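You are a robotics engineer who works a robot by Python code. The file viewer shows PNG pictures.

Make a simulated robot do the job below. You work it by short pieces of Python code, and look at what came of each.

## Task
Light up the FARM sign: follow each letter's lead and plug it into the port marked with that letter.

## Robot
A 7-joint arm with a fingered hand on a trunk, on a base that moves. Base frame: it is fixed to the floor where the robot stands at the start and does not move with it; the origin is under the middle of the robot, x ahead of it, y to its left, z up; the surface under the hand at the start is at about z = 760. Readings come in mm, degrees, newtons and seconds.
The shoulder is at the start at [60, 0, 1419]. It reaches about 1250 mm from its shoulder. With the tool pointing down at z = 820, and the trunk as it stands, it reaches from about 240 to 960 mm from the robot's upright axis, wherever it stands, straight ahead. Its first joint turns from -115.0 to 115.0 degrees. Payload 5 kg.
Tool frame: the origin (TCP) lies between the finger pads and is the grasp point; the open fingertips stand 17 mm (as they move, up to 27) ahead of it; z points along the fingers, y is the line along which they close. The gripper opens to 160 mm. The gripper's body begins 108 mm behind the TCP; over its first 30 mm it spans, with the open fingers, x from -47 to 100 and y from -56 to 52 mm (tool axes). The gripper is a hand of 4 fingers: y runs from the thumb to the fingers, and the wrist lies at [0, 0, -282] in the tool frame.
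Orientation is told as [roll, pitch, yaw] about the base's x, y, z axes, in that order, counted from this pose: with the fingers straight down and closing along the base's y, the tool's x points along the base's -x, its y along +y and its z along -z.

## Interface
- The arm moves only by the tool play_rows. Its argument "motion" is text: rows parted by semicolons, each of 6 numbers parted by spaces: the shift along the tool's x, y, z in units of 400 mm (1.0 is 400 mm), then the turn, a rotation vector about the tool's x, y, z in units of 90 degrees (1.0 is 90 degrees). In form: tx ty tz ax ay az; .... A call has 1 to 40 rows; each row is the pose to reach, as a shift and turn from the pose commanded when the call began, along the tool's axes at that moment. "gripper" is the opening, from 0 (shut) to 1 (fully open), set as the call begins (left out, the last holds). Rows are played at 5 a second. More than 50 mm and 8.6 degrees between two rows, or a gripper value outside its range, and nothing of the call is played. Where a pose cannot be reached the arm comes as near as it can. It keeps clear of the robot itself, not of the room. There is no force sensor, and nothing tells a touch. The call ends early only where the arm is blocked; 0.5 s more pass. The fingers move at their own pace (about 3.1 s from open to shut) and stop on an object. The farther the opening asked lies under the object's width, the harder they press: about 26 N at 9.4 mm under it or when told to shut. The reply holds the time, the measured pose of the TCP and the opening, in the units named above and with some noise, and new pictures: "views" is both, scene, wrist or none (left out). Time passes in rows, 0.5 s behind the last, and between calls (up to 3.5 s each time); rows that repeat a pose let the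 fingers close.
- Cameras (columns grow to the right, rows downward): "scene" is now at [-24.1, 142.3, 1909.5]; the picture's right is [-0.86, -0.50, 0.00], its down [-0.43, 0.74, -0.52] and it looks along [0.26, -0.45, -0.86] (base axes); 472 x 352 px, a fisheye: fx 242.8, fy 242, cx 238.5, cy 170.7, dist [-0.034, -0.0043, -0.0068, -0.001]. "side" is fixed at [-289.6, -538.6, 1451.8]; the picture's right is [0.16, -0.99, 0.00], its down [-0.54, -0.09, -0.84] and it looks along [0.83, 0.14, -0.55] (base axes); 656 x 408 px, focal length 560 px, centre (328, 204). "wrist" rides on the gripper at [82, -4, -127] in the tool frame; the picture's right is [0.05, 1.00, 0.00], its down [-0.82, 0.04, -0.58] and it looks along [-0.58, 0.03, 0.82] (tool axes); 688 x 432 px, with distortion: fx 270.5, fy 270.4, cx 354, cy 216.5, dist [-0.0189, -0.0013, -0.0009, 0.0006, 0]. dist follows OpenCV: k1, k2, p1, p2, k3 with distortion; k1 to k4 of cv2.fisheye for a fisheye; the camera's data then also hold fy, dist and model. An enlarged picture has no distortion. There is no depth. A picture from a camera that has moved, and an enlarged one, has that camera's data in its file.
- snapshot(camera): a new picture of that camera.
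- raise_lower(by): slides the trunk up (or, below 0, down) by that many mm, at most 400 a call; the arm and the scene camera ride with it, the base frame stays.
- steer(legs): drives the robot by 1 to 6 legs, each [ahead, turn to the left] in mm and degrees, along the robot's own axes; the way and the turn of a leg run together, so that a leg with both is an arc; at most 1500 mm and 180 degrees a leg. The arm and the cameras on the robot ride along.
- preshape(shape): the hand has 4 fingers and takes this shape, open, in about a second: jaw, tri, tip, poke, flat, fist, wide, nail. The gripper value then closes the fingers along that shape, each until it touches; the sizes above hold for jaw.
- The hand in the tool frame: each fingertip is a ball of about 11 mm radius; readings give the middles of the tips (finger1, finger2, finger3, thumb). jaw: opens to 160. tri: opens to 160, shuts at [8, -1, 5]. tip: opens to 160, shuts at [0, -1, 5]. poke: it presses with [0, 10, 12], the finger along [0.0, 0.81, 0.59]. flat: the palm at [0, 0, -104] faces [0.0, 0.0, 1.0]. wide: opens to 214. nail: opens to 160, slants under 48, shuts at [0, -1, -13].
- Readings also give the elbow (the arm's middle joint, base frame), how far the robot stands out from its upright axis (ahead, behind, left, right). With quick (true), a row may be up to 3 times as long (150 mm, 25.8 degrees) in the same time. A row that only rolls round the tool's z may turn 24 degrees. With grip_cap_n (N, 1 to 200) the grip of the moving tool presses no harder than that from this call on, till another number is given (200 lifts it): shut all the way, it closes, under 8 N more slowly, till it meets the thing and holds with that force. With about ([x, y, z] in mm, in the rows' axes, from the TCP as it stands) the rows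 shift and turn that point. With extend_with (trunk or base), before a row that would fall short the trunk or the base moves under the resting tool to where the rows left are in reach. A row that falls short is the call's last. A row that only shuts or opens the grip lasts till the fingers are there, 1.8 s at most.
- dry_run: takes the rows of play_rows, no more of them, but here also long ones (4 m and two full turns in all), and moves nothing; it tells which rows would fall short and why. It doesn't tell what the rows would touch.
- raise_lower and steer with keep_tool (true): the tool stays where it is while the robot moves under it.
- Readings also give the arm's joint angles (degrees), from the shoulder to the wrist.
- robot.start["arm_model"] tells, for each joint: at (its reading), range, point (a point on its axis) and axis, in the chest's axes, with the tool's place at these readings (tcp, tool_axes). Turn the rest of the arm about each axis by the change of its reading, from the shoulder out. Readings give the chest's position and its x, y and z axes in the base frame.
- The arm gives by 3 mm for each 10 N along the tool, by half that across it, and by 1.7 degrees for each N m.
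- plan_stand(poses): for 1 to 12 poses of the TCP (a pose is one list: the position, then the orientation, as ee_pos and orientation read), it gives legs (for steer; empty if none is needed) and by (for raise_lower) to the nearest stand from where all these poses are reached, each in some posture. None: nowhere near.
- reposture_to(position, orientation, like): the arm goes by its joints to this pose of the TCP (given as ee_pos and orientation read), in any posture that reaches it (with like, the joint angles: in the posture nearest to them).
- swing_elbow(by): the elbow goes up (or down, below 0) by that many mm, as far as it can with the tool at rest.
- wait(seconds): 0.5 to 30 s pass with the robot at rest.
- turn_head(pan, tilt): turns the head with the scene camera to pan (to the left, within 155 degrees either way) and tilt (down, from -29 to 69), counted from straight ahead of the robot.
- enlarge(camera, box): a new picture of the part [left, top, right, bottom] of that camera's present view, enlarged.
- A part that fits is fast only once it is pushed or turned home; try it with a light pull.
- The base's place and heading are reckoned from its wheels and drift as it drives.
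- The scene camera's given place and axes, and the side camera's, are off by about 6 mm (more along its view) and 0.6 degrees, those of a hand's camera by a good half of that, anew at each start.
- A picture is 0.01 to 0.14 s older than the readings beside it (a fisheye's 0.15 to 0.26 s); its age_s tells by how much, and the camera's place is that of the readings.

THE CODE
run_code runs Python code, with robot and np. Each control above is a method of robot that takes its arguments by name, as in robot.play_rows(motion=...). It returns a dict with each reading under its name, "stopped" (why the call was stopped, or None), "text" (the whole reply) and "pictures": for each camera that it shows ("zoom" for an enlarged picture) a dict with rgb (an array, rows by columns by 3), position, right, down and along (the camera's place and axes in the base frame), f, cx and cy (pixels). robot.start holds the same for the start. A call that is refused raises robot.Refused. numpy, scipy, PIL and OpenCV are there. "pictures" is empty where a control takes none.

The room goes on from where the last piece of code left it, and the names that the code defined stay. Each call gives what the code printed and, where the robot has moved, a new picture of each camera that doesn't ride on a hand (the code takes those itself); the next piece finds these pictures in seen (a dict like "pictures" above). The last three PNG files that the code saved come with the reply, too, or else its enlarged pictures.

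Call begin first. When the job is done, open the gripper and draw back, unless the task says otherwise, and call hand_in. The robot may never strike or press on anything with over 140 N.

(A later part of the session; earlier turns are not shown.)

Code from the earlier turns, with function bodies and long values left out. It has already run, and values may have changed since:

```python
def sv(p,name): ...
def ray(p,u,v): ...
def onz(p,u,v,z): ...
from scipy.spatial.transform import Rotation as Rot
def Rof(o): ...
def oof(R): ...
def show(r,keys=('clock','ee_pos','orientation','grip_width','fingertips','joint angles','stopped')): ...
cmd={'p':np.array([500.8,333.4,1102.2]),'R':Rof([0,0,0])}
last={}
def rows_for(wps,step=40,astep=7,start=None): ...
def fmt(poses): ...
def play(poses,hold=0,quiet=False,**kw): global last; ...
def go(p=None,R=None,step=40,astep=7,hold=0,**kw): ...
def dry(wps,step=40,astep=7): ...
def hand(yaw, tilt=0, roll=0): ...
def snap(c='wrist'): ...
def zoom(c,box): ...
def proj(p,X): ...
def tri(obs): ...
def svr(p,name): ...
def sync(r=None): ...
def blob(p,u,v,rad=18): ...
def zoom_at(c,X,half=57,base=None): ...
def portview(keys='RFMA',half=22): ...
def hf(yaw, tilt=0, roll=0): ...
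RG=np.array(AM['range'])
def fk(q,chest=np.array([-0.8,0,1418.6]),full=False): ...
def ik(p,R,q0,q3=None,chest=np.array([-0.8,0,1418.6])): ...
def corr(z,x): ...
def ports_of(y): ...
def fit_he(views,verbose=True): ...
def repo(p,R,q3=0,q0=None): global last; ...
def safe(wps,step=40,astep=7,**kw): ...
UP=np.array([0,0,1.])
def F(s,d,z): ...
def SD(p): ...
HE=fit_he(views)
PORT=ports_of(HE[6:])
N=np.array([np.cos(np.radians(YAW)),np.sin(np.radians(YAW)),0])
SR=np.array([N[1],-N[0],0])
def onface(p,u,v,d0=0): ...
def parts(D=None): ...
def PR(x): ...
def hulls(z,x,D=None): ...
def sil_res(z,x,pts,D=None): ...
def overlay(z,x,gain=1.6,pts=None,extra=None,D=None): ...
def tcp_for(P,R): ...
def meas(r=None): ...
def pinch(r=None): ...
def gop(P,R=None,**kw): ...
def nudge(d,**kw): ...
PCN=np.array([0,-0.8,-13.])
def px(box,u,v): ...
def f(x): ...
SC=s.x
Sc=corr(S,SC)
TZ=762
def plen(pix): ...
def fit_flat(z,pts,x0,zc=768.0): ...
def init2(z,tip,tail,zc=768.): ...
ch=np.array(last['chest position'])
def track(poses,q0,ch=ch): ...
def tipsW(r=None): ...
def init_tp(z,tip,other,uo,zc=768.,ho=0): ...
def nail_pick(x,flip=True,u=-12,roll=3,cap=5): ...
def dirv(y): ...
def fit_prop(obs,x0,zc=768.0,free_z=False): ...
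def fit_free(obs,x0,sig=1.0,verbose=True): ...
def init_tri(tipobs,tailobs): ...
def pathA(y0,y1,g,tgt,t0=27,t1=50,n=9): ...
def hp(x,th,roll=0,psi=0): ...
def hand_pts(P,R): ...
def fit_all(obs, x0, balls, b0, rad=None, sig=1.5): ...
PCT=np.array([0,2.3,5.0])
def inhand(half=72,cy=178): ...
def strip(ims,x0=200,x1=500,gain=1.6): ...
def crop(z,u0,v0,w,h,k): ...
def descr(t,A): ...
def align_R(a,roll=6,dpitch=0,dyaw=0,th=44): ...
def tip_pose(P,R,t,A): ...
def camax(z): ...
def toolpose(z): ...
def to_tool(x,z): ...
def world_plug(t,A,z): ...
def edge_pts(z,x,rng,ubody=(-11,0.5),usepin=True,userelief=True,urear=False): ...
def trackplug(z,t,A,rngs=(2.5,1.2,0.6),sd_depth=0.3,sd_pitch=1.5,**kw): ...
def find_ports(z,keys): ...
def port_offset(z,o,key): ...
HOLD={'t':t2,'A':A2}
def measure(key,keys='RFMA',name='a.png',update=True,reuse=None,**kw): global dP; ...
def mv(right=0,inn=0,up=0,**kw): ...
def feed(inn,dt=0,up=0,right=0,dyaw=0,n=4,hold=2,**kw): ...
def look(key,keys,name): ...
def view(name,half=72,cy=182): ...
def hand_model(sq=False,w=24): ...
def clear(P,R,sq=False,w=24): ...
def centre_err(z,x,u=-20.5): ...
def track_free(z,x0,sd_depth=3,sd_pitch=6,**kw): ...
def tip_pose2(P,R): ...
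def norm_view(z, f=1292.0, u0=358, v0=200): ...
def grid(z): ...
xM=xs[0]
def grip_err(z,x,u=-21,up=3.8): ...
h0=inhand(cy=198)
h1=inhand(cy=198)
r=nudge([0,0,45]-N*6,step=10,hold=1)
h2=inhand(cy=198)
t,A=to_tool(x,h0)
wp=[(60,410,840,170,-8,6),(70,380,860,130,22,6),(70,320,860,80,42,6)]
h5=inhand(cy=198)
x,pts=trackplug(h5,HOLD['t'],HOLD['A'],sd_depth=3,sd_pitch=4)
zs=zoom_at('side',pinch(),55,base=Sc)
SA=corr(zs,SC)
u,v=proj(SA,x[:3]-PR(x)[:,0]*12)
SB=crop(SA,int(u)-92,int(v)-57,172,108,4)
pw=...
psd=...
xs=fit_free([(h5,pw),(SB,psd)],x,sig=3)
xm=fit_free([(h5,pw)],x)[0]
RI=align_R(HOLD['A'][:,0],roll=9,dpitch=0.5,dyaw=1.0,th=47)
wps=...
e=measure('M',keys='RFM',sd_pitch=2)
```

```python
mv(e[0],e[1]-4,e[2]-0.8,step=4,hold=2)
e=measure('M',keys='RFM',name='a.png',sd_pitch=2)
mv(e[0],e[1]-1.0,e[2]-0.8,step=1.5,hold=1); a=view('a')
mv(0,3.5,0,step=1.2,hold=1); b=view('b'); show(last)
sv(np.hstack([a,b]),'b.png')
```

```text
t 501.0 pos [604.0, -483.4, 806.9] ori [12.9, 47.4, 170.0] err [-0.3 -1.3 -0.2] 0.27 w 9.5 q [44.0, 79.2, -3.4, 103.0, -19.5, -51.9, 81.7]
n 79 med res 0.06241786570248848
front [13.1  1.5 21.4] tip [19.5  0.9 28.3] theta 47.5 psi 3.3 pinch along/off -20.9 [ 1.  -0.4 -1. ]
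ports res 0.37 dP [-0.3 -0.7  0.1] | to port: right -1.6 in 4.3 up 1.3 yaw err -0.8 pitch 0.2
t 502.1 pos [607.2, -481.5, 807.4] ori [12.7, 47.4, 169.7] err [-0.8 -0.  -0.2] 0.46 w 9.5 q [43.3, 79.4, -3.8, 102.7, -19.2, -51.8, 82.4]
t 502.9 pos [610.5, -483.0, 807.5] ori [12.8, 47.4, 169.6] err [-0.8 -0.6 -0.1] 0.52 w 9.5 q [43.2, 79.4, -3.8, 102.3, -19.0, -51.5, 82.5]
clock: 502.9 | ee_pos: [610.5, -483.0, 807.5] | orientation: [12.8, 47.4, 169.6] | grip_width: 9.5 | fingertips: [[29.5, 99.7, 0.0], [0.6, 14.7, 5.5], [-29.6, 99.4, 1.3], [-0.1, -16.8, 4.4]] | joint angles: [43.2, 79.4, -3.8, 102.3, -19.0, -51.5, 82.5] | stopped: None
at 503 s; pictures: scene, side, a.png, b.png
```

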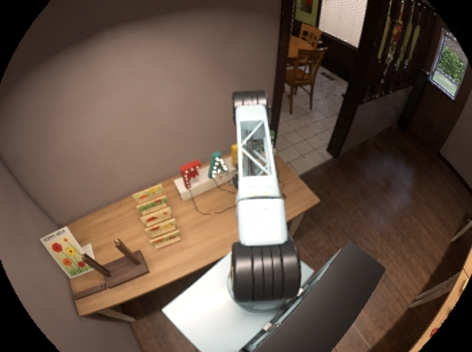

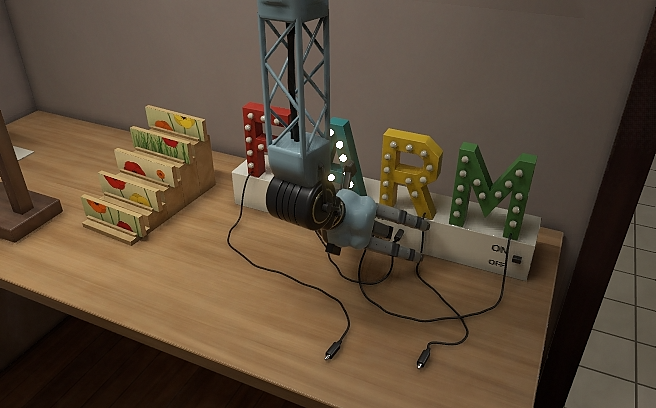

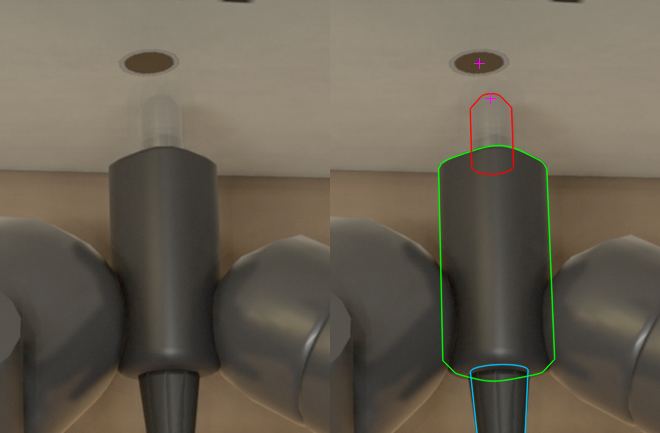

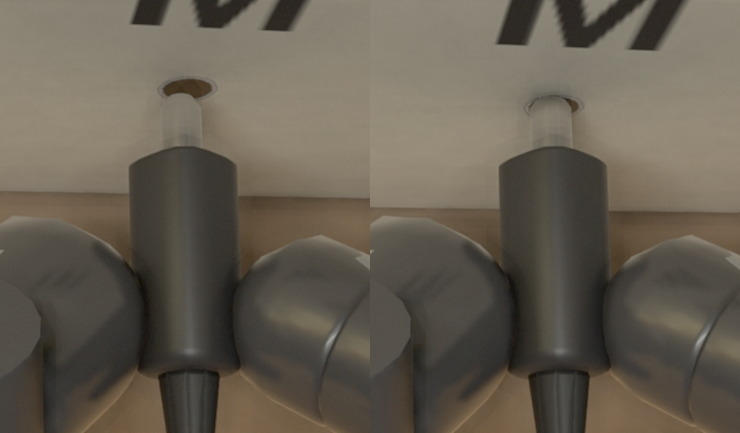

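```python
feed(2.5,dt=4,right=0.3,hold=1); a=view('a')
feed(2.0,dt=4,hold=1,grip_cap_n=10); b=view('b')
feed(2.5,dt=2,dyaw=1.5,hold=1,grip_cap_n=15); c=view('b'); show(last)
sv(np.hstack([a,b,c]),'a.png'); sv(snap(),'b.png')
```

```text
t 504.1 pos [611.8, -483.1, 806.3] ori [14.3, 51.2, 171.4] err [-1.6  0.2 -1. ] 0.37 w 9.5 q [44.0, 81.2, -3.5, 101.8, -19.7, -56.6, 81.7]
t 505.3 pos [612.3, -484.4, 805.1] ori [15.1, 55.0, 173.0] err [-2.8 -0.6 -1.9] 0.43 w 10.1 q [45.2, 83.0, -3.2, 101.0, -21.2, -61.3, 81.4]
t 506.4 pos [615.0, -482.9, 805.6] ori [16.1, 56.8, 172.4] err [-2.5  1.5 -1.2] 0.46 w 10.2 q [45.3, 83.9, -2.6, 100.7, -19.7, -63.4, 80.8]
clock: 506.4 | ee_pos: [615.0, -482.9, 805.6] | orientation: [16.1, 56.8, 172.4] | grip_width: 10.2 | fingertips: [[29.6, 96.5, 4.3], [0.4, 14.0, 5.4], [-30.1, 94.4, 5.2], [0.2, -16.4, 3.0]] | joint angles: [45.3, 83.9, -2.6, 100.7, -19.7, -63.4, 80.8] | stopped: None
at 507 s; pictures: scene, side, a.png, b.png
```

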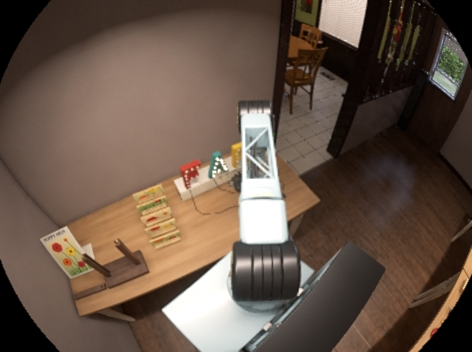

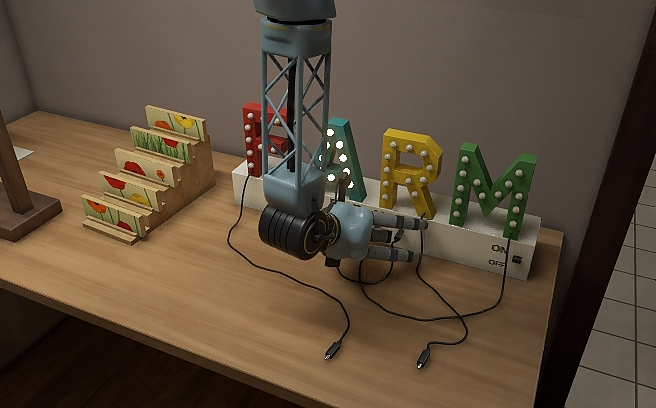

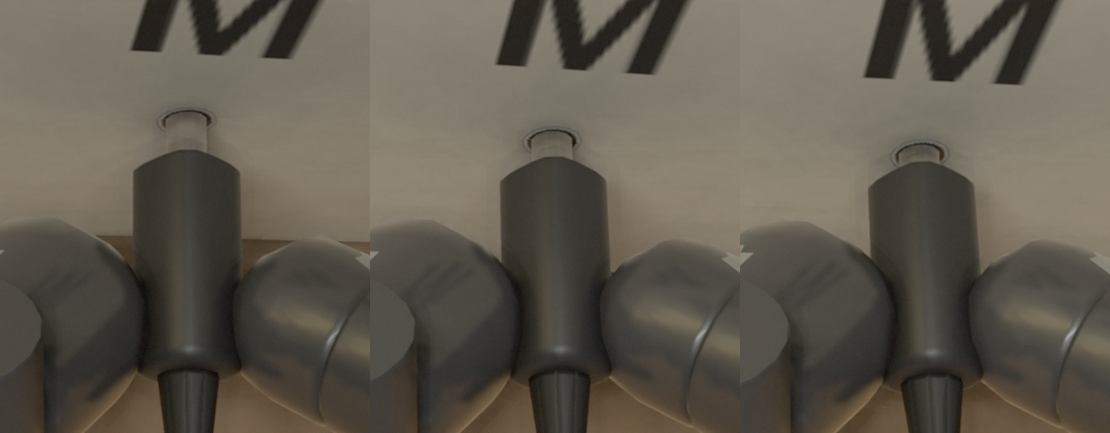

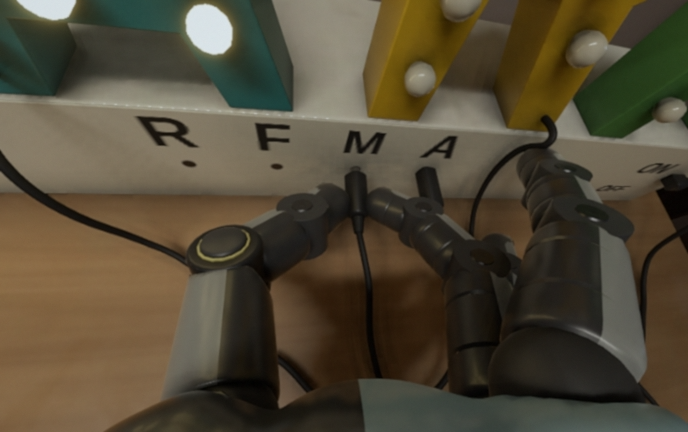

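```python
feed(2.5,dt=1,dyaw=1,up=-0.3,hold=1,grip_cap_n=18); a=view('a')
feed(2.5,hold=1); b=view('b'); show(last)
sv(np.hstack([a,b]),'a.png'); sv(snap(),'b.png')
```

```text
t 507.6 pos [615.5, -484.6, 805.4] ori [16.3, 57.6, 171.9] err [-4.4  0.4 -1. ] 0.61 w 10.0 q [45.4, 84.2, -2.2, 100.6, -18.8, -64.4, 80.5]
t 508.7 pos [617.1, -484.4, 803.6] ori [16.4, 57.9, 171.8] err [-5.2  1.2 -2.8] 0.45 w 10.0 q [45.4, 84.3, -2.1, 100.4, -18.6, -64.3, 80.5]
clock: 508.7 | ee_pos: [617.1, -484.4, 803.6] | orientation: [16.4, 57.9, 171.8] | grip_width: 10.0 | fingertips: [[29.6, 96.5, 4.3], [0.4, 14.0, 5.4], [-30.1, 94.4, 5.2], [-0.3, -16.1, 3.0]] | joint angles: [45.4, 84.3, -2.1, 100.4, -18.6, -64.3, 80.5] | stopped: None
at 509 s; pictures: scene, side, a.png, b.png
```

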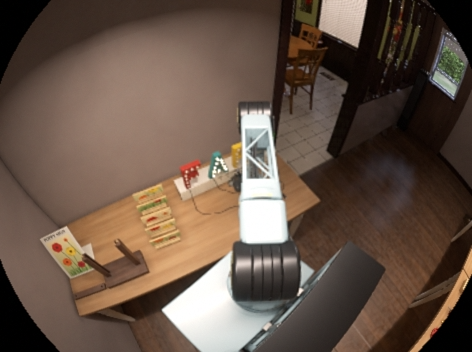

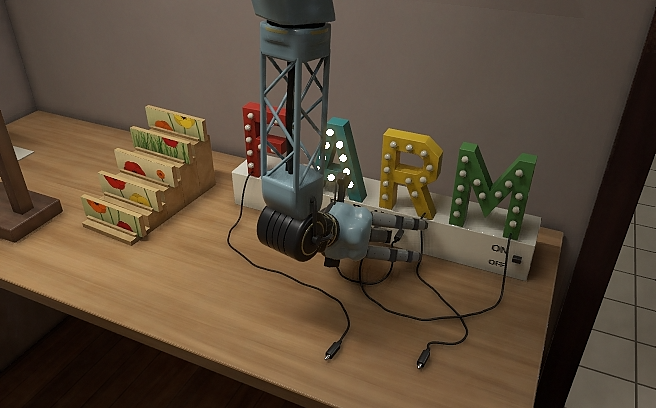

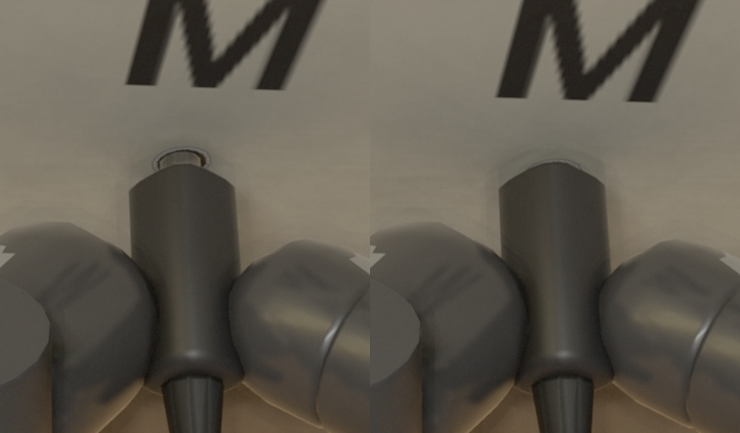

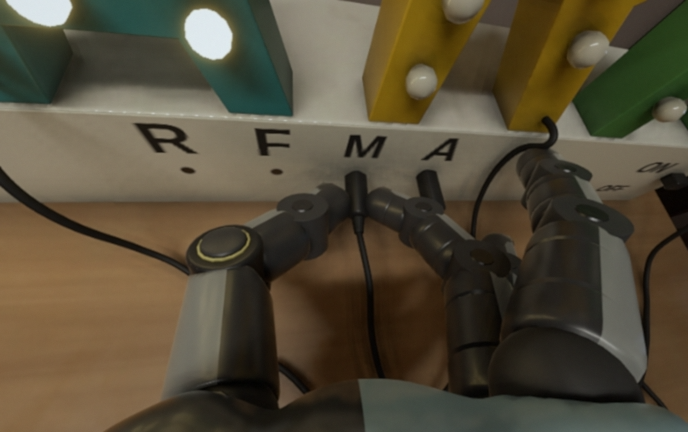

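```python
feed(2.5,up=0.3,hold=1); a=view('a')
feed(1.5,n=2,hold=1); b=view('b'); show(last)
sv(np.hstack([a,b]),'a.png'); sv(snap(),'b.png')
```

```text
t 509.8 pos [619.3, -486.3, 805.1] ori [16.3, 57.7, 171.5] err [-5.4  0.  -1.6] 0.7 w 10.0 q [45.3, 84.3, -2.0, 100.2, -18.5, -64.1, 80.6]
t 510.5 pos [619.6, -486.4, 804.7] ori [16.3, 57.6, 171.6] err [-6.5  0.3 -2. ] 0.7 w 10.3 q [45.3, 84.3, -2.0, 100.1, -18.4, -64.0, 80.5]
clock: 510.5 | ee_pos: [619.6, -486.4, 804.7] | orientation: [16.3, 57.6, 171.6] | grip_width: 10.3 | fingertips: [[29.6, 96.5, 4.3], [0.4, 14.0, 5.4], [-30.1, 94.4, 5.2], [-0.3, -16.1, 3.0]] | joint angles: [45.3, 84.3, -2.0, 100.1, -18.4, -64.0, 80.5] | stopped: None
at 511 s; pictures: scene, side, a.png, b.png
```

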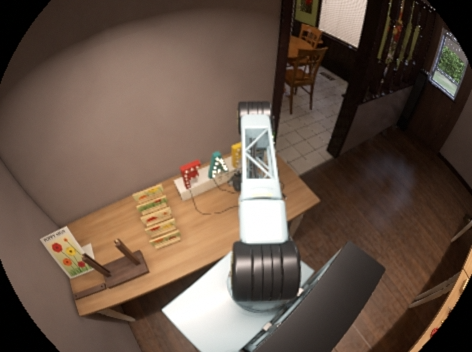

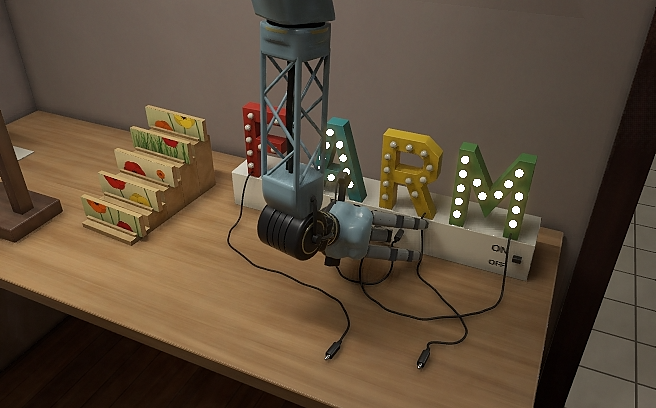

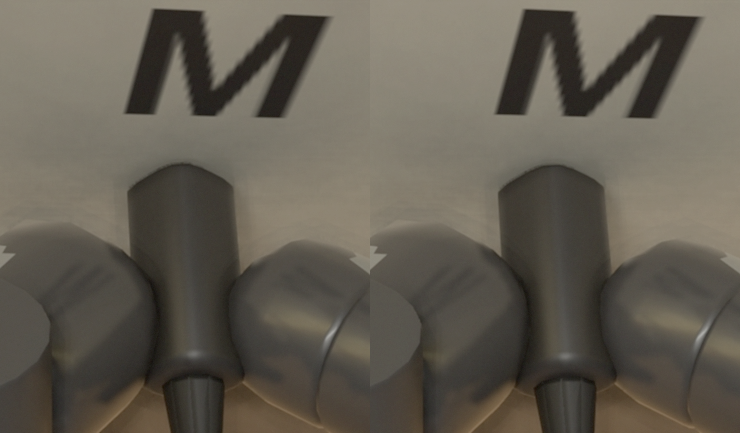

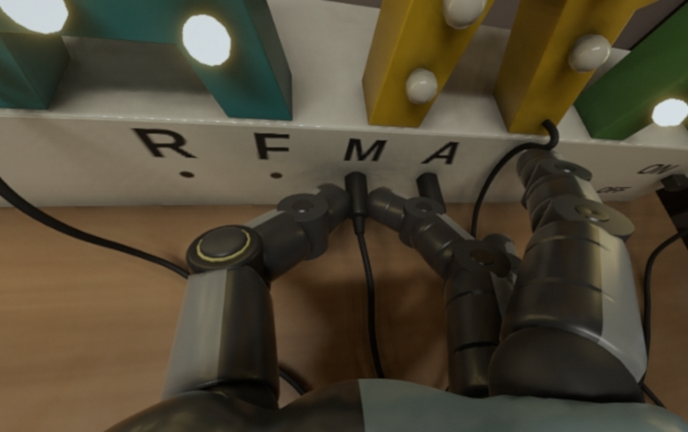

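```python
feed(-5.5,n=3,hold=1)
r=go(hold=4,gripper=21/160); show(r)
mv(0,-10,10,step=4,hold=0); sv(snap(),'a.png')
mv(0,-15,20,step=6,hold=0)
mv(0,-60,70,step=20,hold=0)
safe([(F(0,300,990),hf(-15,20,0))])
zs=zoom('side',[220,170,540,400]); sv(overlay(zs,None),'b.png')
```

```text
t 511.4 pos [619.0, -486.2, 805.1] ori [16.5, 57.9, 171.7] err [-1.8 -1.  -1.6] 0.53 w 10.2 q [45.4, 84.3, -2.0, 100.3, -18.6, -64.4, 80.5]
t 513.2 pos [620.8, -484.1, 805.6] ori [17.0, 57.9, 172.8] err [-0.   1.1 -1.1] 0.3 w 23.1 q [45.3, 84.3, -2.1, 100.1, -18.8, -64.3, 80.3]
clock: 513.2 | ee_pos: [620.8, -484.1, 805.6] | orientation: [17.0, 57.9, 172.8] | grip_width: 23.1 | fingertips: [[29.9, 122.8, -13.0], [-0.2, 21.5, 6.0], [-30.1, 125.1, -15.2], [-0.4, -22.5, 4.0]] | joint angles: [45.3, 84.3, -2.1, 100.1, -18.8, -64.3, 80.3] | stopped: None
t 514.4 pos [611.4, -482.4, 815.3] ori [17.0, 57.9, 172.8] err [ 0.2  0.2 -1.4] 0.3 w 23.1 q [45.6, 83.1, -2.3, 102.3, -19.2, -65.3, 80.1]
t 515.8 pos [596.0, -478.2, 835.8] ori [17.0, 57.9, 172.8] err [-0.7  0.4 -0.9] 0.3 w 23.1 q [46.3, 81.0, -2.7, 105.9, -19.9, -66.8, 79.8]
t 517.2 pos [539.3, -461.9, 907.8] ori [17.1, 57.9, 172.8] err [0.4 0.6 1.1] 0.23 w 23.1 q [48.1, 72.8, -4.8, 119.0, -22.7, -72.1, 79.2]
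t 518.9 pos [356.3, -390.6, 988.6] ori [0.2, 20.2, 164.9] err [-0.4 -0.5 -1.4] 0.32 w 22.9 q [52.6, 47.3, -8.8, 135.7, -48.9, -26.7, 95.9]
at 519 s; pictures: scene, side, a.png, b.png
```

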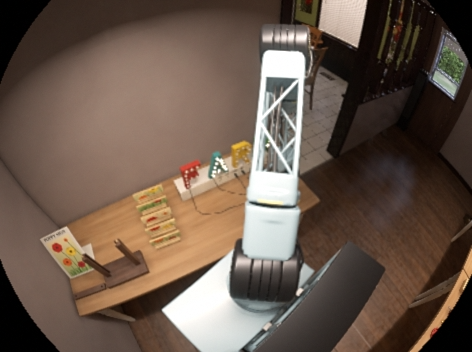

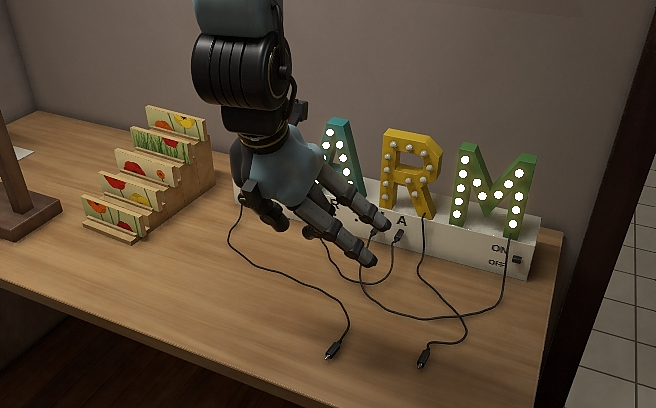

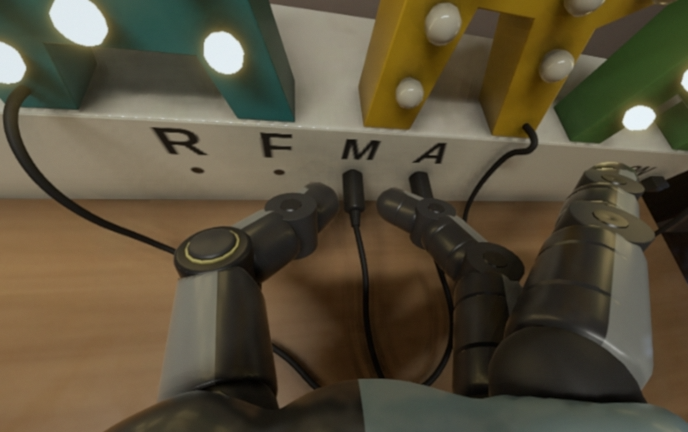

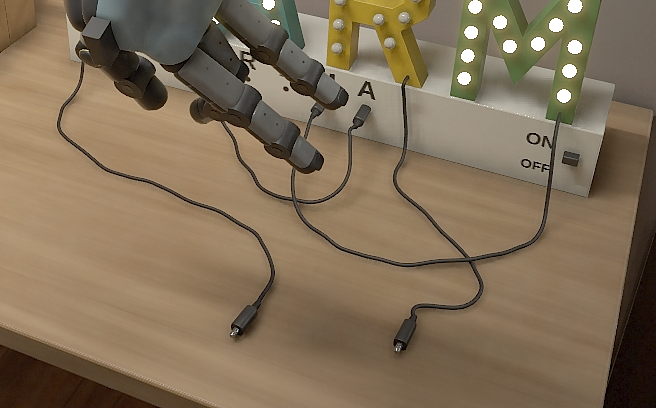

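```python
r=robot.preshape(shape='nail'); PC=PCN.copy()
gF=onz(Sc,332,350,768); print(SD(gF))
RF=hf(162,0,3)
repo(F(20,380,1000),RF,-18,[35,60,-18,120,-80,-20,-50])
go(hold=14,gripper=24/160,grip_cap_n=200,quiet=True)
gop([gF[0],gF[1],TZ+55],RF,hold=2); show(last)
z=zoom_at('wrist',gF,57); PF=corr(z,HE); sv(overlay(PF,None,extra=[gF]),'a.png')
```

```text
[ 60.  306.6 768. ]
like [  46.    45.5  -18.   132.2 -110.5  -16.   -20.1] 0.0
clock: 524.7 | ee_pos: [274.5, -387.4, 998.7] | orientation: [3.0, -0.3, -17.7] | joint angles: [45.6, 45.7, -18.7, 132.1, -108.9, -16.7, -21.8] | chest position: [0.4, -0.9, 1407.2] | stopped: None
t 532.3 pos [333.9, -446.9, 804.4] ori [3.0, -0.2, -18.0] err [-0.1  0.3  0.5] 0.2 w 25.0 q [49.4, 69.8, -11.3, 109.9, -99.9, -13.4, -25.5]
clock: 532.3 | ee_pos: [333.9, -446.9, 804.4] | orientation: [3.0, -0.2, -18.0] | grip_width: 25.0 | fingertips: [[29.7, 125.1, -14.7], [-0.2, 23.1, -12.3], [-30.1, 125.1, -15.2], [-0.3, -24.7, -14.1]] | joint angles: [49.4, 69.8, -11.3, 109.9, -99.9, -13.4, -25.5] | stopped: None
at 532 s; pictures: scene, side, a.png
```

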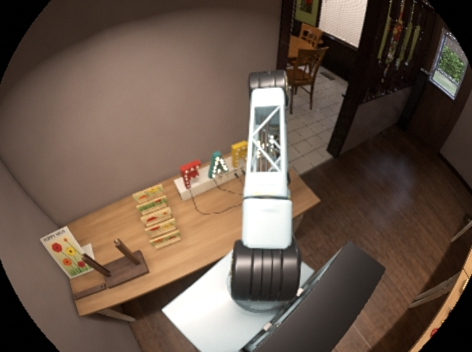

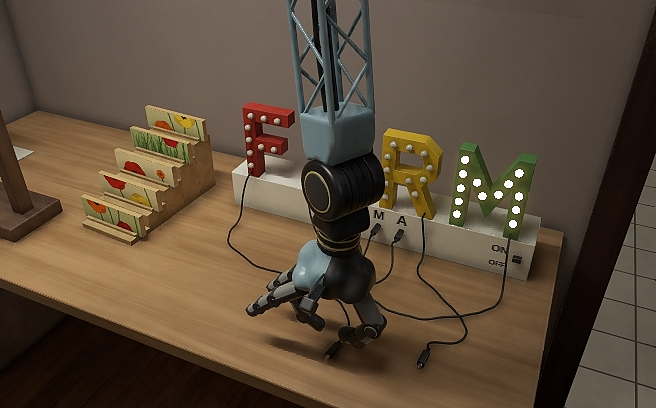

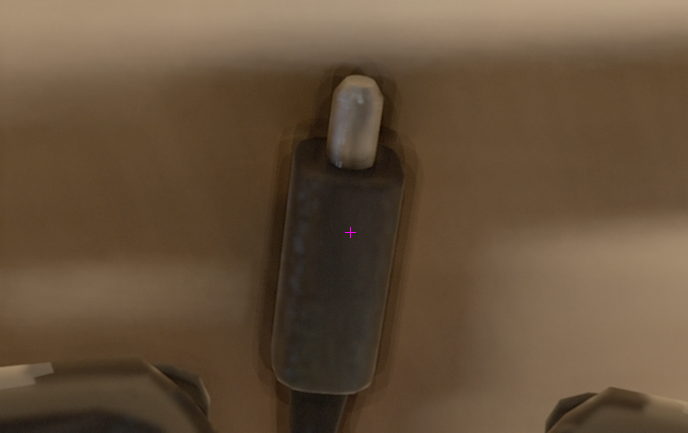

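```python
xF=init_tp(PF,(358,82),(321,392),-27,ho=6); print(xF.round(1),SD(xF[:3]))
nail_pick(xF,u=-12)
R1=hf(160,0,3)
safe([(tcp_for(F(50,330,835),cmd['R']),cmd['R']),(tcp_for(F(20,425,835),R1),R1),(tcp_for(F(20,432,800),R1),R1)],step=15,astep=4,hold=0)
R1=hf(160,-10,5)
gop(F(20,432,785),R1,step=8,hold=0)
gop(F(20,431,768),R1,step=4,hold=1); show(last)
sv(overlay(snap(),None),'a.png')
```

```text
len 36.0 expected 36.5
[ 326.  -444.1  768.   156.9    0.     0. ] [ 60.2 315.2 768. ]
t 535.2 pos [336.9, -449.7, 760.0] ori [3.2, 0.1, -22.9] err [ 0.3  0.1 -0.4] 0.32 w 24.5 q [51.1, 74.7, -9.3, 105.8, -96.4, -11.8, -24.5]
pinch [ 337.3 -448.7  773.1] [ 337.  -448.8  768. ]
t 537.8 pos [336.2, -447.5, 761.9] ori [4.1, -0.1, -22.9] err [-0.4  2.3  1.5] 1.13 w 6.5 q [50.8, 74.7, -9.9, 105.7, -97.6, -13.1, -23.2]
clock: 537.8 | ee_pos: [336.2, -447.5, 761.9] | orientation: [4.1, -0.1, -22.9] | grip_width: 6.5 | fingertips: [[30.0, 103.6, 0.6], [-0.4, 12.7, -12.0], [-30.0, 104.5, 0.3], [0.8, -17.5, -14.0]] | joint angles: [50.8, 74.7, -9.9, 105.7, -97.6, -13.1, -23.2] | stopped: None
t 539.0 pos [336.2, -450.4, 793.2] ori [3.2, -0.2, -22.9] err [-0.4 -0.6  0.8] 0.36 w 6.5 q [49.3, 71.2, -11.4, 108.6, -98.4, -13.7, -21.9]
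clock: 539.0 | ee_pos: [336.2, -450.4, 793.2] | orientation: [3.2, -0.2, -22.9] | grip_width: 6.5 | fingertips: [[29.6, 100.1, 1.5], [-0.4, 12.7, -12.0], [-29.3, 101.0, 1.1], [0.8, -17.5, -14.0]] | joint angles: [49.3, 71.2, -11.4, 108.6, -98.4, -13.7, -21.9] | stopped: None
t 542.3 pos [222.5, -374.9, 786.6] ori [3.0, 0.1, -20.1] err [-1.3  0.3 -0.3] 0.14 w 6.3 q [45.2, 75.2, -20.8, 122.5, -58.5, -26.8, -66.0]
t 543.4 pos [226.0, -375.0, 773.4] ori [5.0, -10.0, -21.2] err [-0.1  0.5  1.3] 0.34 w 6.3 q [47.9, 79.0, -22.5, 123.2, -52.1, -41.2, -74.6]
t 545.2 pos [226.9, -376.1, 755.4] ori [5.2, -10.2, -21.2] err [-0.1 -0.3  0.3] 0.4 w 6.3 q [48.3, 80.9, -22.0, 121.5, -51.8, -41.5, -74.5]
clock: 545.2 | ee_pos: [226.9, -376.1, 755.4] | orientation: [5.2, -10.2, -21.2] | grip_width: 6.3 | fingertips: [[30.0, 99.7, 1.6], [-0.4, 12.7, -12.0], [-30.2, 101.0, 0.9], [-0.1, -17.8, -14.4]] | joint angles: [48.3, 80.9, -22.0, 121.5, -51.8, -41.5, -74.5] | stopped: None
at 545 s; pictures: scene, side, a.png
```

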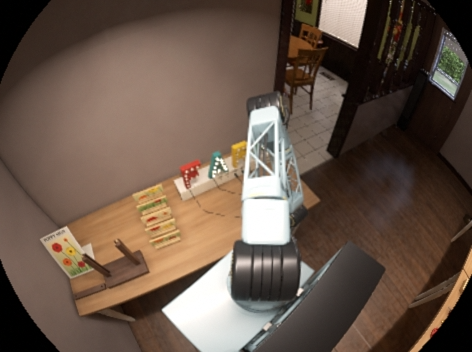

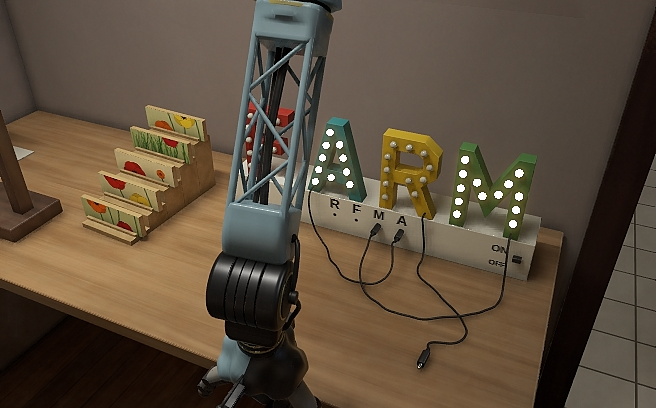

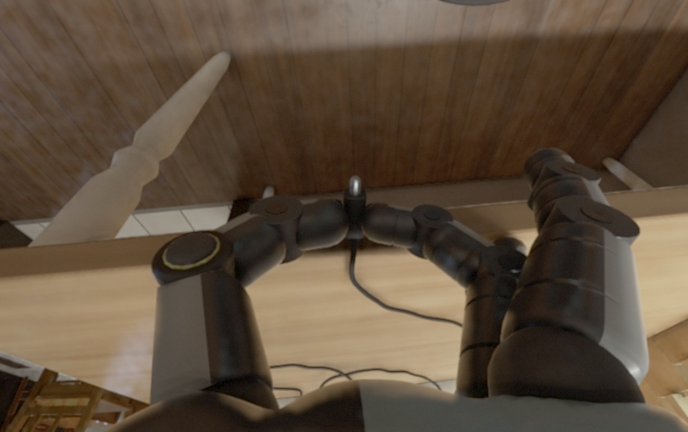

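```python
r=go(hold=3,gripper=12/160,quiet=True)
r=go(hold=3,gripper=30/160); show(r)
nudge([0,0,45],step=10,hold=6)
z=zoom_at('wrist',F(20,420,740),75); PF1=corr(z,HE); sv(overlay(PF1,None),'a.png')
safe([(tcp_for(F(20,460,810),hf(220,-15,0)),hf(220,-15,0))],hold=2)
z=zoom_at('wrist',F(20,420,740),75); PF2=corr(z,HE); sv(overlay(PF2,None),'b.png')
```

```text
t 549.2 pos [226.9, -376.2, 754.9] ori [5.0, -10.1, -21.0] err [-0.1 -0.4 -0.2] 0.21 w 30.5 q [47.9, 81.0, -22.1, 121.5, -51.1, -41.5, -74.8]
clock: 549.2 | ee_pos: [226.9, -376.2, 754.9] | orientation: [5.0, -10.1, -21.0] | grip_width: 30.5 | fingertips: [[29.5, 123.9, -14.6], [-0.3, 25.2, -12.1], [-30.1, 124.4, -14.8], [-0.2, -28.3, -13.8]] | joint angles: [47.9, 81.0, -22.1, 121.5, -51.1, -41.5, -74.8] | stopped: None
t 551.5 pos [227.4, -375.0, 799.3] ori [5.0, -10.1, -21.0] err [ 0.4  0.8 -0.8] 0.21 w 30.5 q [47.5, 75.8, -23.3, 125.8, -53.8, -41.0, -73.8]
t 553.8 pos [201.4, -366.0, 796.9] ori [-0.2, -14.8, 40.3] err [ 0.5 -0.2 -0.5] 0.37 w 30.5 q [41.3, 82.8, -33.8, 122.2, -69.1, -53.0, -117.4]
at 554 s; pictures: scene, side, a.png, b.png
```

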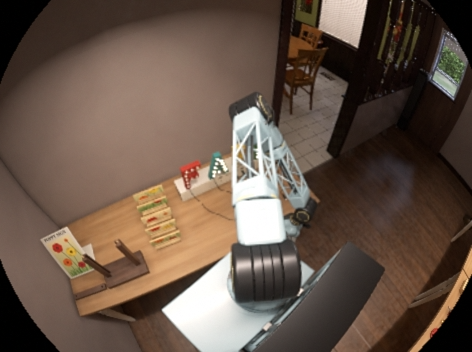

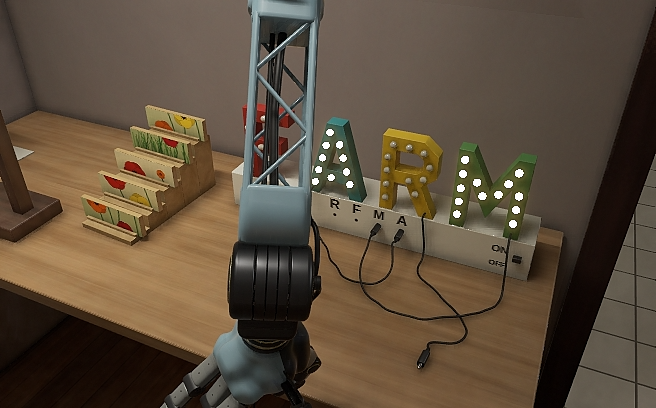

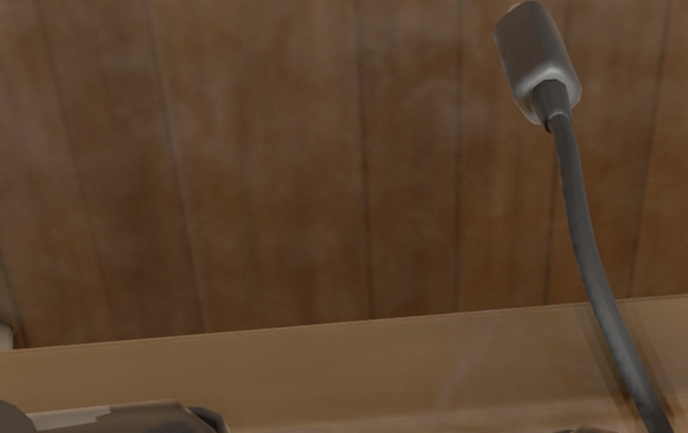

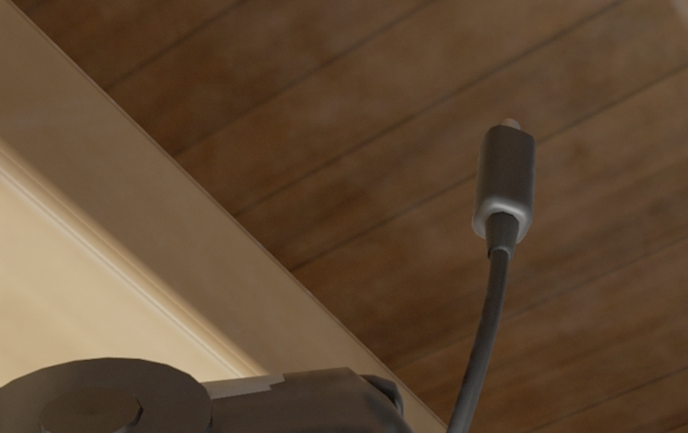

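```python
x0=init_tri([(PF1,516,8),(PF2,511,125)],[(PF1,558,123),(PF2,499,255)]); print(x0.round(1),SD(x0[:3]))
c=x0[:3]-PR(x0)[:,0]*14
P=c-N*45+UP*45
safe([(tcp_for(P+[0,0,40]-N*10,hf(180,-30,0)),hf(180,-30,0)),(tcp_for(P,hf(170,-35,0)),hf(170,-35,0))],hold=3); print(clear(P,hf(170,-35,0)))
z=zoom_at('wrist',c,62); PF3=corr(z,HE); sv(overlay(PF3,x0),'a.png')
```

```text
len 44.6 [1.24, 1.24] [1.61, 1.61]
[ 245.9 -337.5  669.3  182.2  -87.2    0. ] [-21.1 420.9 669.3]
t 556.3 pos [208.5, -328.5, 718.1] ori [-0.1, -34.7, -10.1] err [-1.7 -0.   0.5] 0.35 w 30.5 q [63.7, 93.5, -17.9, 121.8, -46.0, -71.2, -108.9]
{'thumb': 48.2, 'f2': 53.9, 'idleR': 48.3, 'idleF': 98.5}
at 556 s; pictures: scene, side, a.png
```

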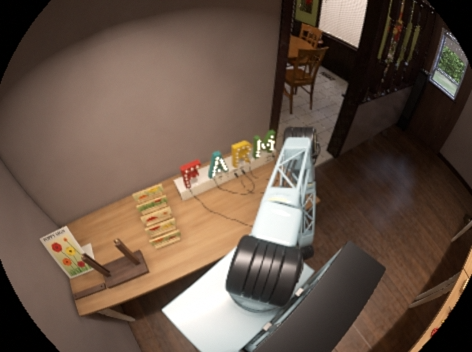

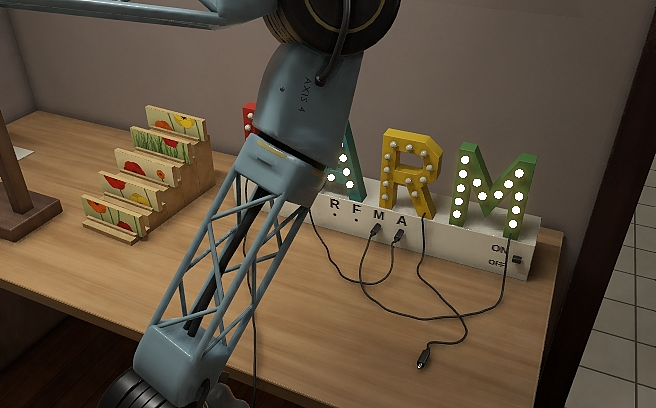

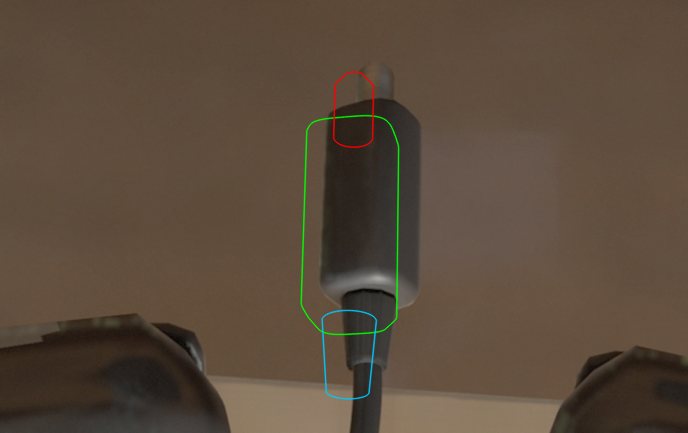

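```python
robot.wait(seconds=3)
z=zoom_at('wrist',c,62); PF4=corr(z,HE); sv(overlay(PF4,None,2),'a.png')
print(np.abs(PF4['rgb'].astype(int)-PF3['rgb']).mean())
safe([(tcp_for(P+SR*25,hf(215,-35,0)),hf(215,-35,0))],hold=3); print(clear(P+SR*25,hf(215,-35,0)))
z=zoom_at('wrist',c,62); PF5=corr(z,HE); sv(overlay(PF5,None,2),'b.png')
```

```text
5.359533048677874
t 561.4 pos [204.0, -347.9, 717.2] ori [-0.1, -35.0, 35.3] err [ 0.4 -1.2 -0.4] 0.26 w 30.5 q [53.8, 94.7, -30.4, 107.9, -77.5, -68.4, -113.2]
{'thumb': 13.2, 'f2': 72.4, 'idleR': 107.4, 'idleF': 130.2}
at 561 s; pictures: scene, side, a.png, b.png
```

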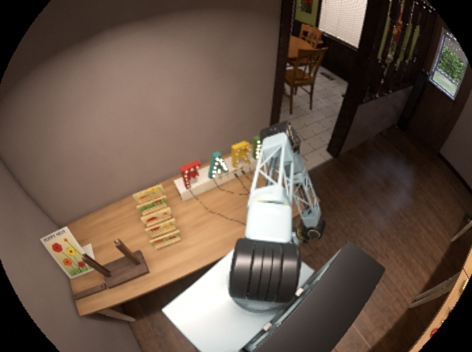

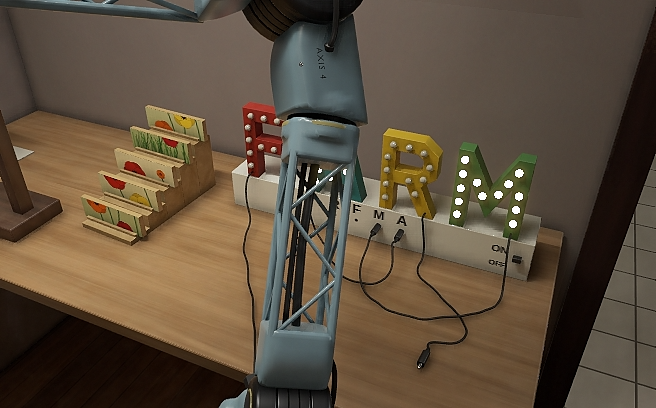

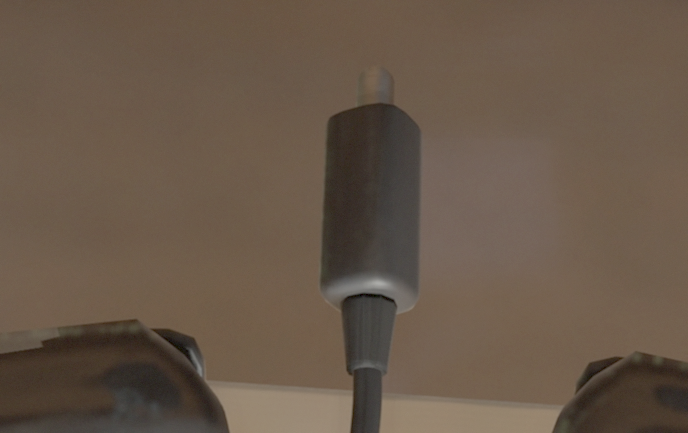

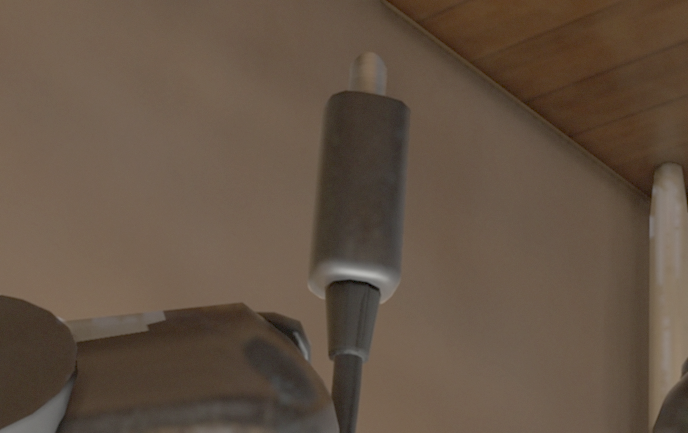

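```python
import inspect
p4={'b':[(328,122),(324,200),(321,282),(421,132),(420,210),(418,295),(378,103)],'p':[(359,85),(393,85),(377,70)]}
p5={'b':[(327,102),(317,190),(308,280),(410,112),(405,195),(401,278),(350,91),(390,98)],'p':[(351,68),(387,68),(369,57)]}
xs=fit_free([(PF4,p4),(PF5,p5)],x0)
for x in xs: print(x.round(1),SD(x[:3]))
sv(np.hstack([overlay(PF4,xs[0],pts=p4)[:,200:520],overlay(PF5,xs[1],pts=p5)[:,200:520]]),'a.png')
print(PF4['position'],PF5['position'],PF4['along'],PF5['along'])
```

```text
res [ 0.  -0.1 -0.3  0.1 -0.1 -0.1  0.1 -0.1 -0.4 -0.4  0.2 -0.2  0.2  0.  -0.2  0.   0.1  0.1 -0.2  0.2 -0.3  0.4 -0.7  0.1] off [ 1.5 -2.2]
[ 251.6 -335.1  664.1  208.1  -90.9    9.5] [-25.  416.  664.1]
[ 250.2 -334.4  661.9  208.1  -90.9    9.5] [-25.2 417.6 661.9]
[  68.94641103 -306.014053    779.30365355] [  88.5737132  -432.39878533  776.07763474] [ 0.9251717  -0.14384261 -0.351288  ] [ 0.75461899  0.55871186 -0.34419506]
at 561 s; pictures: a.png
```

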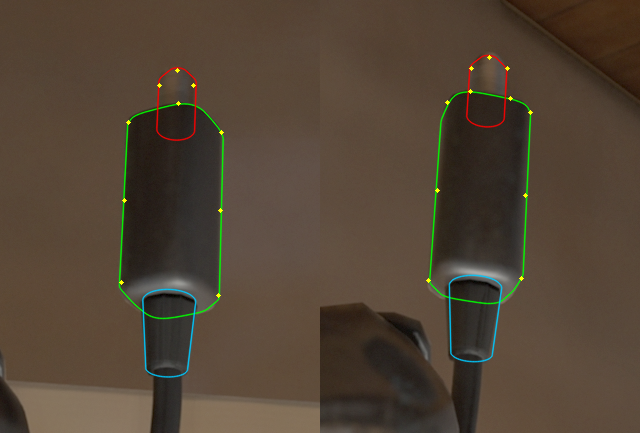

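```python
xF=xs[0].copy()
print(RG, PCT, ch, last['chest position'])
a=PR(xF)[:,0]; print(a)
def path(wps,n=6):
    out=[]
    for (p0,R0_),(p1,R1_) in zip(wps[:-1],wps[1:]):
        rv=Rot.from_matrix(R1_@R0_.T).as_rotvec()
        for i in range(1,n+1): out.append((p0+(p1-p0)*i/n,Rot.from_rotvec(rv*i/n).as_matrix()@R0_))
    return out
PC=PCT.copy()
g=xF[:3]-21*a
for yaw in (165,180,195,210,225,240):
    for roll in (0,9,19):
        R=hp([0,0,0,yaw,-90,0],48,roll,3)
        print(yaw,roll,clear(g,R),clear(g,R,True))
```

```text
[[-112.  112.]
 [ -18.  155.]
 [-147.  147.]
 [   2.  147.]
 [-164.  164.]
 [-115.  115.]
 [-172.  172.]] [0.  2.3 5. ] [   0.8    0.3 1418.2] [0.5, -1.5, 1406.3]
[ 0.01344516  0.00719218 -0.99988374]
165 0 {'thumb': 34.4, 'f2': 33.6, 'idleR': 3.5, 'idleF': 62.6} {'thumb': 34.4, 'f2': 33.6, 'idleR': 3.2, 'idleF': 62.7}
165 9 {'thumb': 25.1, 'f2': 38.4, 'idleR': 22.4, 'idleF': 76.9} {'thumb': 25.1, 'f2': 38.4, 'idleR': 14.6, 'idleF': 72.8}
165 19 {'thumb': 13.4, 'f2': 42.3, 'idleR': 42.4, 'idleF': 90.5} {'thumb': 13.4, 'f2': 42.3, 'idleR': 29.0, 'idleF': 83.1}
180 0 {'thumb': 17.6, 'f2': 40.9, 'idleR': 34.1, 'idleF': 84.8} {'thumb': 17.6, 'f2': 40.9, 'idleR': 22.5, 'idleF': 78.8}
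180 9 {'thumb': 6.9, 'f2': 43.4, 'idleR': 49.7, 'idleF': 95.6} {'thumb': 6.9, 'f2': 43.4, 'idleR': 36.5, 'idleF': 87.5}
180 19 {'thumb': -2.7, 'f2': 45.4, 'idleR': 62.8, 'idleF': 98.9} {'thumb': -2.7, 'f2': 45.4, 'idleR': 50.4, 'idleF': 93.5}
195 0 {'thumb': -0.3, 'f2': 44.6, 'idleR': 58.4, 'idleF': 98.9} {'thumb': -0.3, 'f2': 44.6, 'idleR': 44.7, 'idleF': 91.5}
195 9 {'thumb': -7.2, 'f2': 46.2, 'idleR': 62.2, 'idleF': 96.3} {'thumb': -7.2, 'f2': 46.2, 'idleR': 55.9, 'idleF': 94.4}
195 19 {'thumb': -13.0, 'f2': 48.0, 'idleR': 61.7, 'idleF': 90.5} {'thumb': -13.0, 'f2': 48.0, 'idleR': 61.7, 'idleF': 90.5}
210 0 {'thumb': -11.2, 'f2': 47.3, 'idleR': 61.3, 'idleF': 92.6} {'thumb': -11.2, 'f2': 47.3, 'idleR': 60.5, 'idleF': 92.6}
210 9 {'thumb': -15.3, 'f2': 48.7, 'idleR': 59.9, 'idleF': 86.1} {'thumb': -15.3, 'f2': 48.7, 'idleR': 59.9, 'idleF': 86.1}
210 19 {'thumb': -15.9, 'f2': 50.2, 'idleR': 57.2, 'idleF': 76.5} {'thumb': -15.9, 'f2': 50.2, 'idleR': 57.2, 'idleF': 76.5}
225 0 {'thumb': -15.6, 'f2': 49.6, 'idleR': 57.8, 'idleF': 80.2} {'thumb': -15.6, 'f2': 49.6, 'idleR': 57.8, 'idleF': 80.2}
225 9 {'thumb': -15.8, 'f2': 50.7, 'idleR': 54.6, 'idleF': 70.6} {'thumb': -15.8, 'f2': 50.7, 'idleR': 54.6, 'idleF': 70.6}
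225 19 {'thumb': -15.9, 'f2': 51.4, 'idleR': 49.6, 'idleF': 58.0} {'thumb': -15.9, 'f2': 51.4, 'idleR': 49.6, 'idleF': 58.0}
240 0 {'thumb': -15.6, 'f2': 51.2, 'idleR': 51.4, 'idleF': 62.9} {'thumb': -15.6, 'f2': 51.2, 'idleR': 51.4, 'idleF': 62.9}
240 9 {'thumb': -15.8, 'f2': 51.6, 'idleR': 46.4, 'idleF': 50.9} {'thumb': -15.8, 'f2': 51.6, 'idleR': 46.4, 'idleF': 50.9}
240 19 {'thumb': -15.9, 'f2': 51.9, 'idleR': 39.4, 'idleF': 36.3} {'thumb': -15.9, 'f2': 51.9, 'idleR': 39.4, 'idleF': 36.3}
at 561 s; pictures: none, as the robot has not moved
```

```python
np.set_printoptions(linewidth=150,suppress=True)
RGF=hp([0,0,0,172,-90,0],48,5,3); print(clear(g,RGF),clear(g,RGF,True))
def W(s,d,z,yaw,tilt,roll): 
    R=hf(yaw,tilt,roll); return (tcp_for(F(s,d,z),R),R)
wps=[(tcp_for(g,RGF),RGF),W(-25,440,760,175,-30,6),W(-25,420,840,185,-8,6),W(-20,380,860,220,22,6),W(-15,320,860,260,42,6),W(-20,240,860,305,46,8),W(-24,140,848,344.5,47,9),W(-24,22,808,344.5,47,9)]
P=path(wps,6)
ch=np.array([0.5,-1.5,1406.3])
for q3 in (-40,-20,0,20):
  for q0 in ([57,84,q3,111,-70,-47,-90],[57,84,q3,111,110,47,90]):
    q,e=ik(*wps[0],np.array(q0,float),q3,ch)
    T=track(P,q,ch); print('q3',q3,q,e); print(T[5::6])
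```

```text
{'thumb': 21.5, 'f2': 39.7, 'idleR': 28.2, 'idleF': 80.9} {'thumb': 21.5, 'f2': 39.7, 'idleR': 18.3, 'idleF': 75.9}
q3 -40 [  22.   120.9  -40.   111.8  -24.4 -105.6  -67.9] 0.0
[[  29.  104.  -40.  124.  -44.  -92.  -75.]
 [  24.   81.  -40.  130.  -65.  -56.  -73.]
 [   2.   79.  -40.  124.  -90.  -24.  -63.]
 [ -21.   92.  -42.  127.  -24.  -15. -138.]
 [ -18.   97.  -40.  130.    8.  -52. -198.]
 [   5.   92.  -40.  120.  -14.  -79. -237.]
 [   4.   93.  -40.  105.  -14.  -64. -233.]]
q3 -40 [ 22.  120.9 -40.  111.8 155.6 105.6 112.1] 0.0
[[ 29. 104. -40. 124. 136.  92. 105.]
 [ 24.  81. -40. 130. 115.  56. 107.]
 [  2.  79. -40. 124.  90.  24. 117.]
 [-21.  92. -42. 127. 156.  15.  42.]
 [-18.  97. -40. 130. 188.  52. -18.]
 [  5.  92. -40. 120. 166.  79. -57.]
 [  4.  93. -40. 105. 166.  64. -53.]]
q3 -20 [  60.8   99.   -20.   111.8  -54.1  -75.9 -102.7] 0.0
[[  60.   86.  -20.  124.  -56.  -62. -100.]
 [  46.   68.  -20.  130.  -64.  -32.  -89.]
 [  26.   66.  -17.  124.  -62.    5. -103.]
 [   6.   76.  -20.  127. -125.   28.  -55.]
 [  11.   80.  -20.  130. -162.   61.  -61.]
 [  28.   79.  -20.  120. -200.   70.  -86.]
 [  24.   82.  -20.  105. -198.   57.  -79.]]
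q3 -20 [ 60.8  99.  -20.  111.8 125.8  75.9  77.3] 0.0
[[ 60.  86. -20. 124. 124.  62.  80.]
 [ 46.  68. -20. 130. 116.  32.  91.]
 [ 26.  66. -17. 124. 118.  -5.  77.]
 [  6.  76. -20. 127.  55. -28. 125.]
 [ 11.  80. -20. 130.  18. -61. 119.]
 [ 28.  79. -20. 120. -20. -70.  94.]
 [ 24.  82. -20. 105. -18. -57. 101.]]
q3 0 [  90.4   93.6   -0.   111.8  -65.3  -47.8 -120.9] 0.0
[[  86.   81.   -0.  124.  -55.  -38. -121.]
 [  68.   65.   -0.  130.  -41.  -15. -123.]
 [  43.   64.    0.  124.   92.  -21. -264.]
 [  28.   72.   -0.  127.   61.  -49. -255.]
 [  37.   75.   -0.  130.   20.  -70. -269.]
 [  50.   75.   -0.  120.  -22.  -61. -290.]
 [  43.   79.    0.  105.  -18.  -51. -284.]]
q3 0 [ 90.4  93.6  -0.  111.8 114.7  47.8  59. ] 0.0
[[  86.   81.   -0.  124.  125.   38.   59.]
 [  68.   65.   -0.  130.  139.   15.   57.]
 [  43.   64.    0.  124.  272.   21.  -84.]
 [  28.   72.   -0.  127.  241.   49.  -75.]
 [  37.   75.   -0.  130.  200.   70.  -89.]
 [  50.   75.   -0.  120.  158.   61. -110.]
 [  43.   79.    0.  105.  162.   51. -104.]]
q3 20 [ 112.    96.5   14.8  111.8  -66.8  -26.2 -136.6] 0.7
[[ 106.   83.   15.  124.  -40.  -22. -149.]
 [  82.   66.   13.  130.   19.  -11. -189.]
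 [  58.   66.   15.  124.   86.  -36. -265.]
 [  45.   74.   15.  127.   60.  -64. -265.]
 [  56.   78.   15.  130.   18.  -77. -289.]
 [  67.   77.   15.  120.  -21.  -55. -309.]
 [  57.   80.   15.  105.  -16.  -46. -303.]]
q3 20 [112.   96.5  14.8 111.8 113.2  26.3  43.4] 0.7
[[ 106.   83.   15.  124.  140.   23.   31.]
 [  82.   66.   14.  130.  198.   11.   -9.]
 [  58.   66.   15.  124.  266.   36.  -85.]
 [  45.   74.   15.  127.  240.   64.  -85.]
 [  56.   78.   15.  130.  198.   77. -109.]
 [  67.   77.   15.  120.  159.   55. -129.]
 [  57.   80.   15.  105.  164.   46. -123.]]
at 561 s; pictures: none, as the robot has not moved
```

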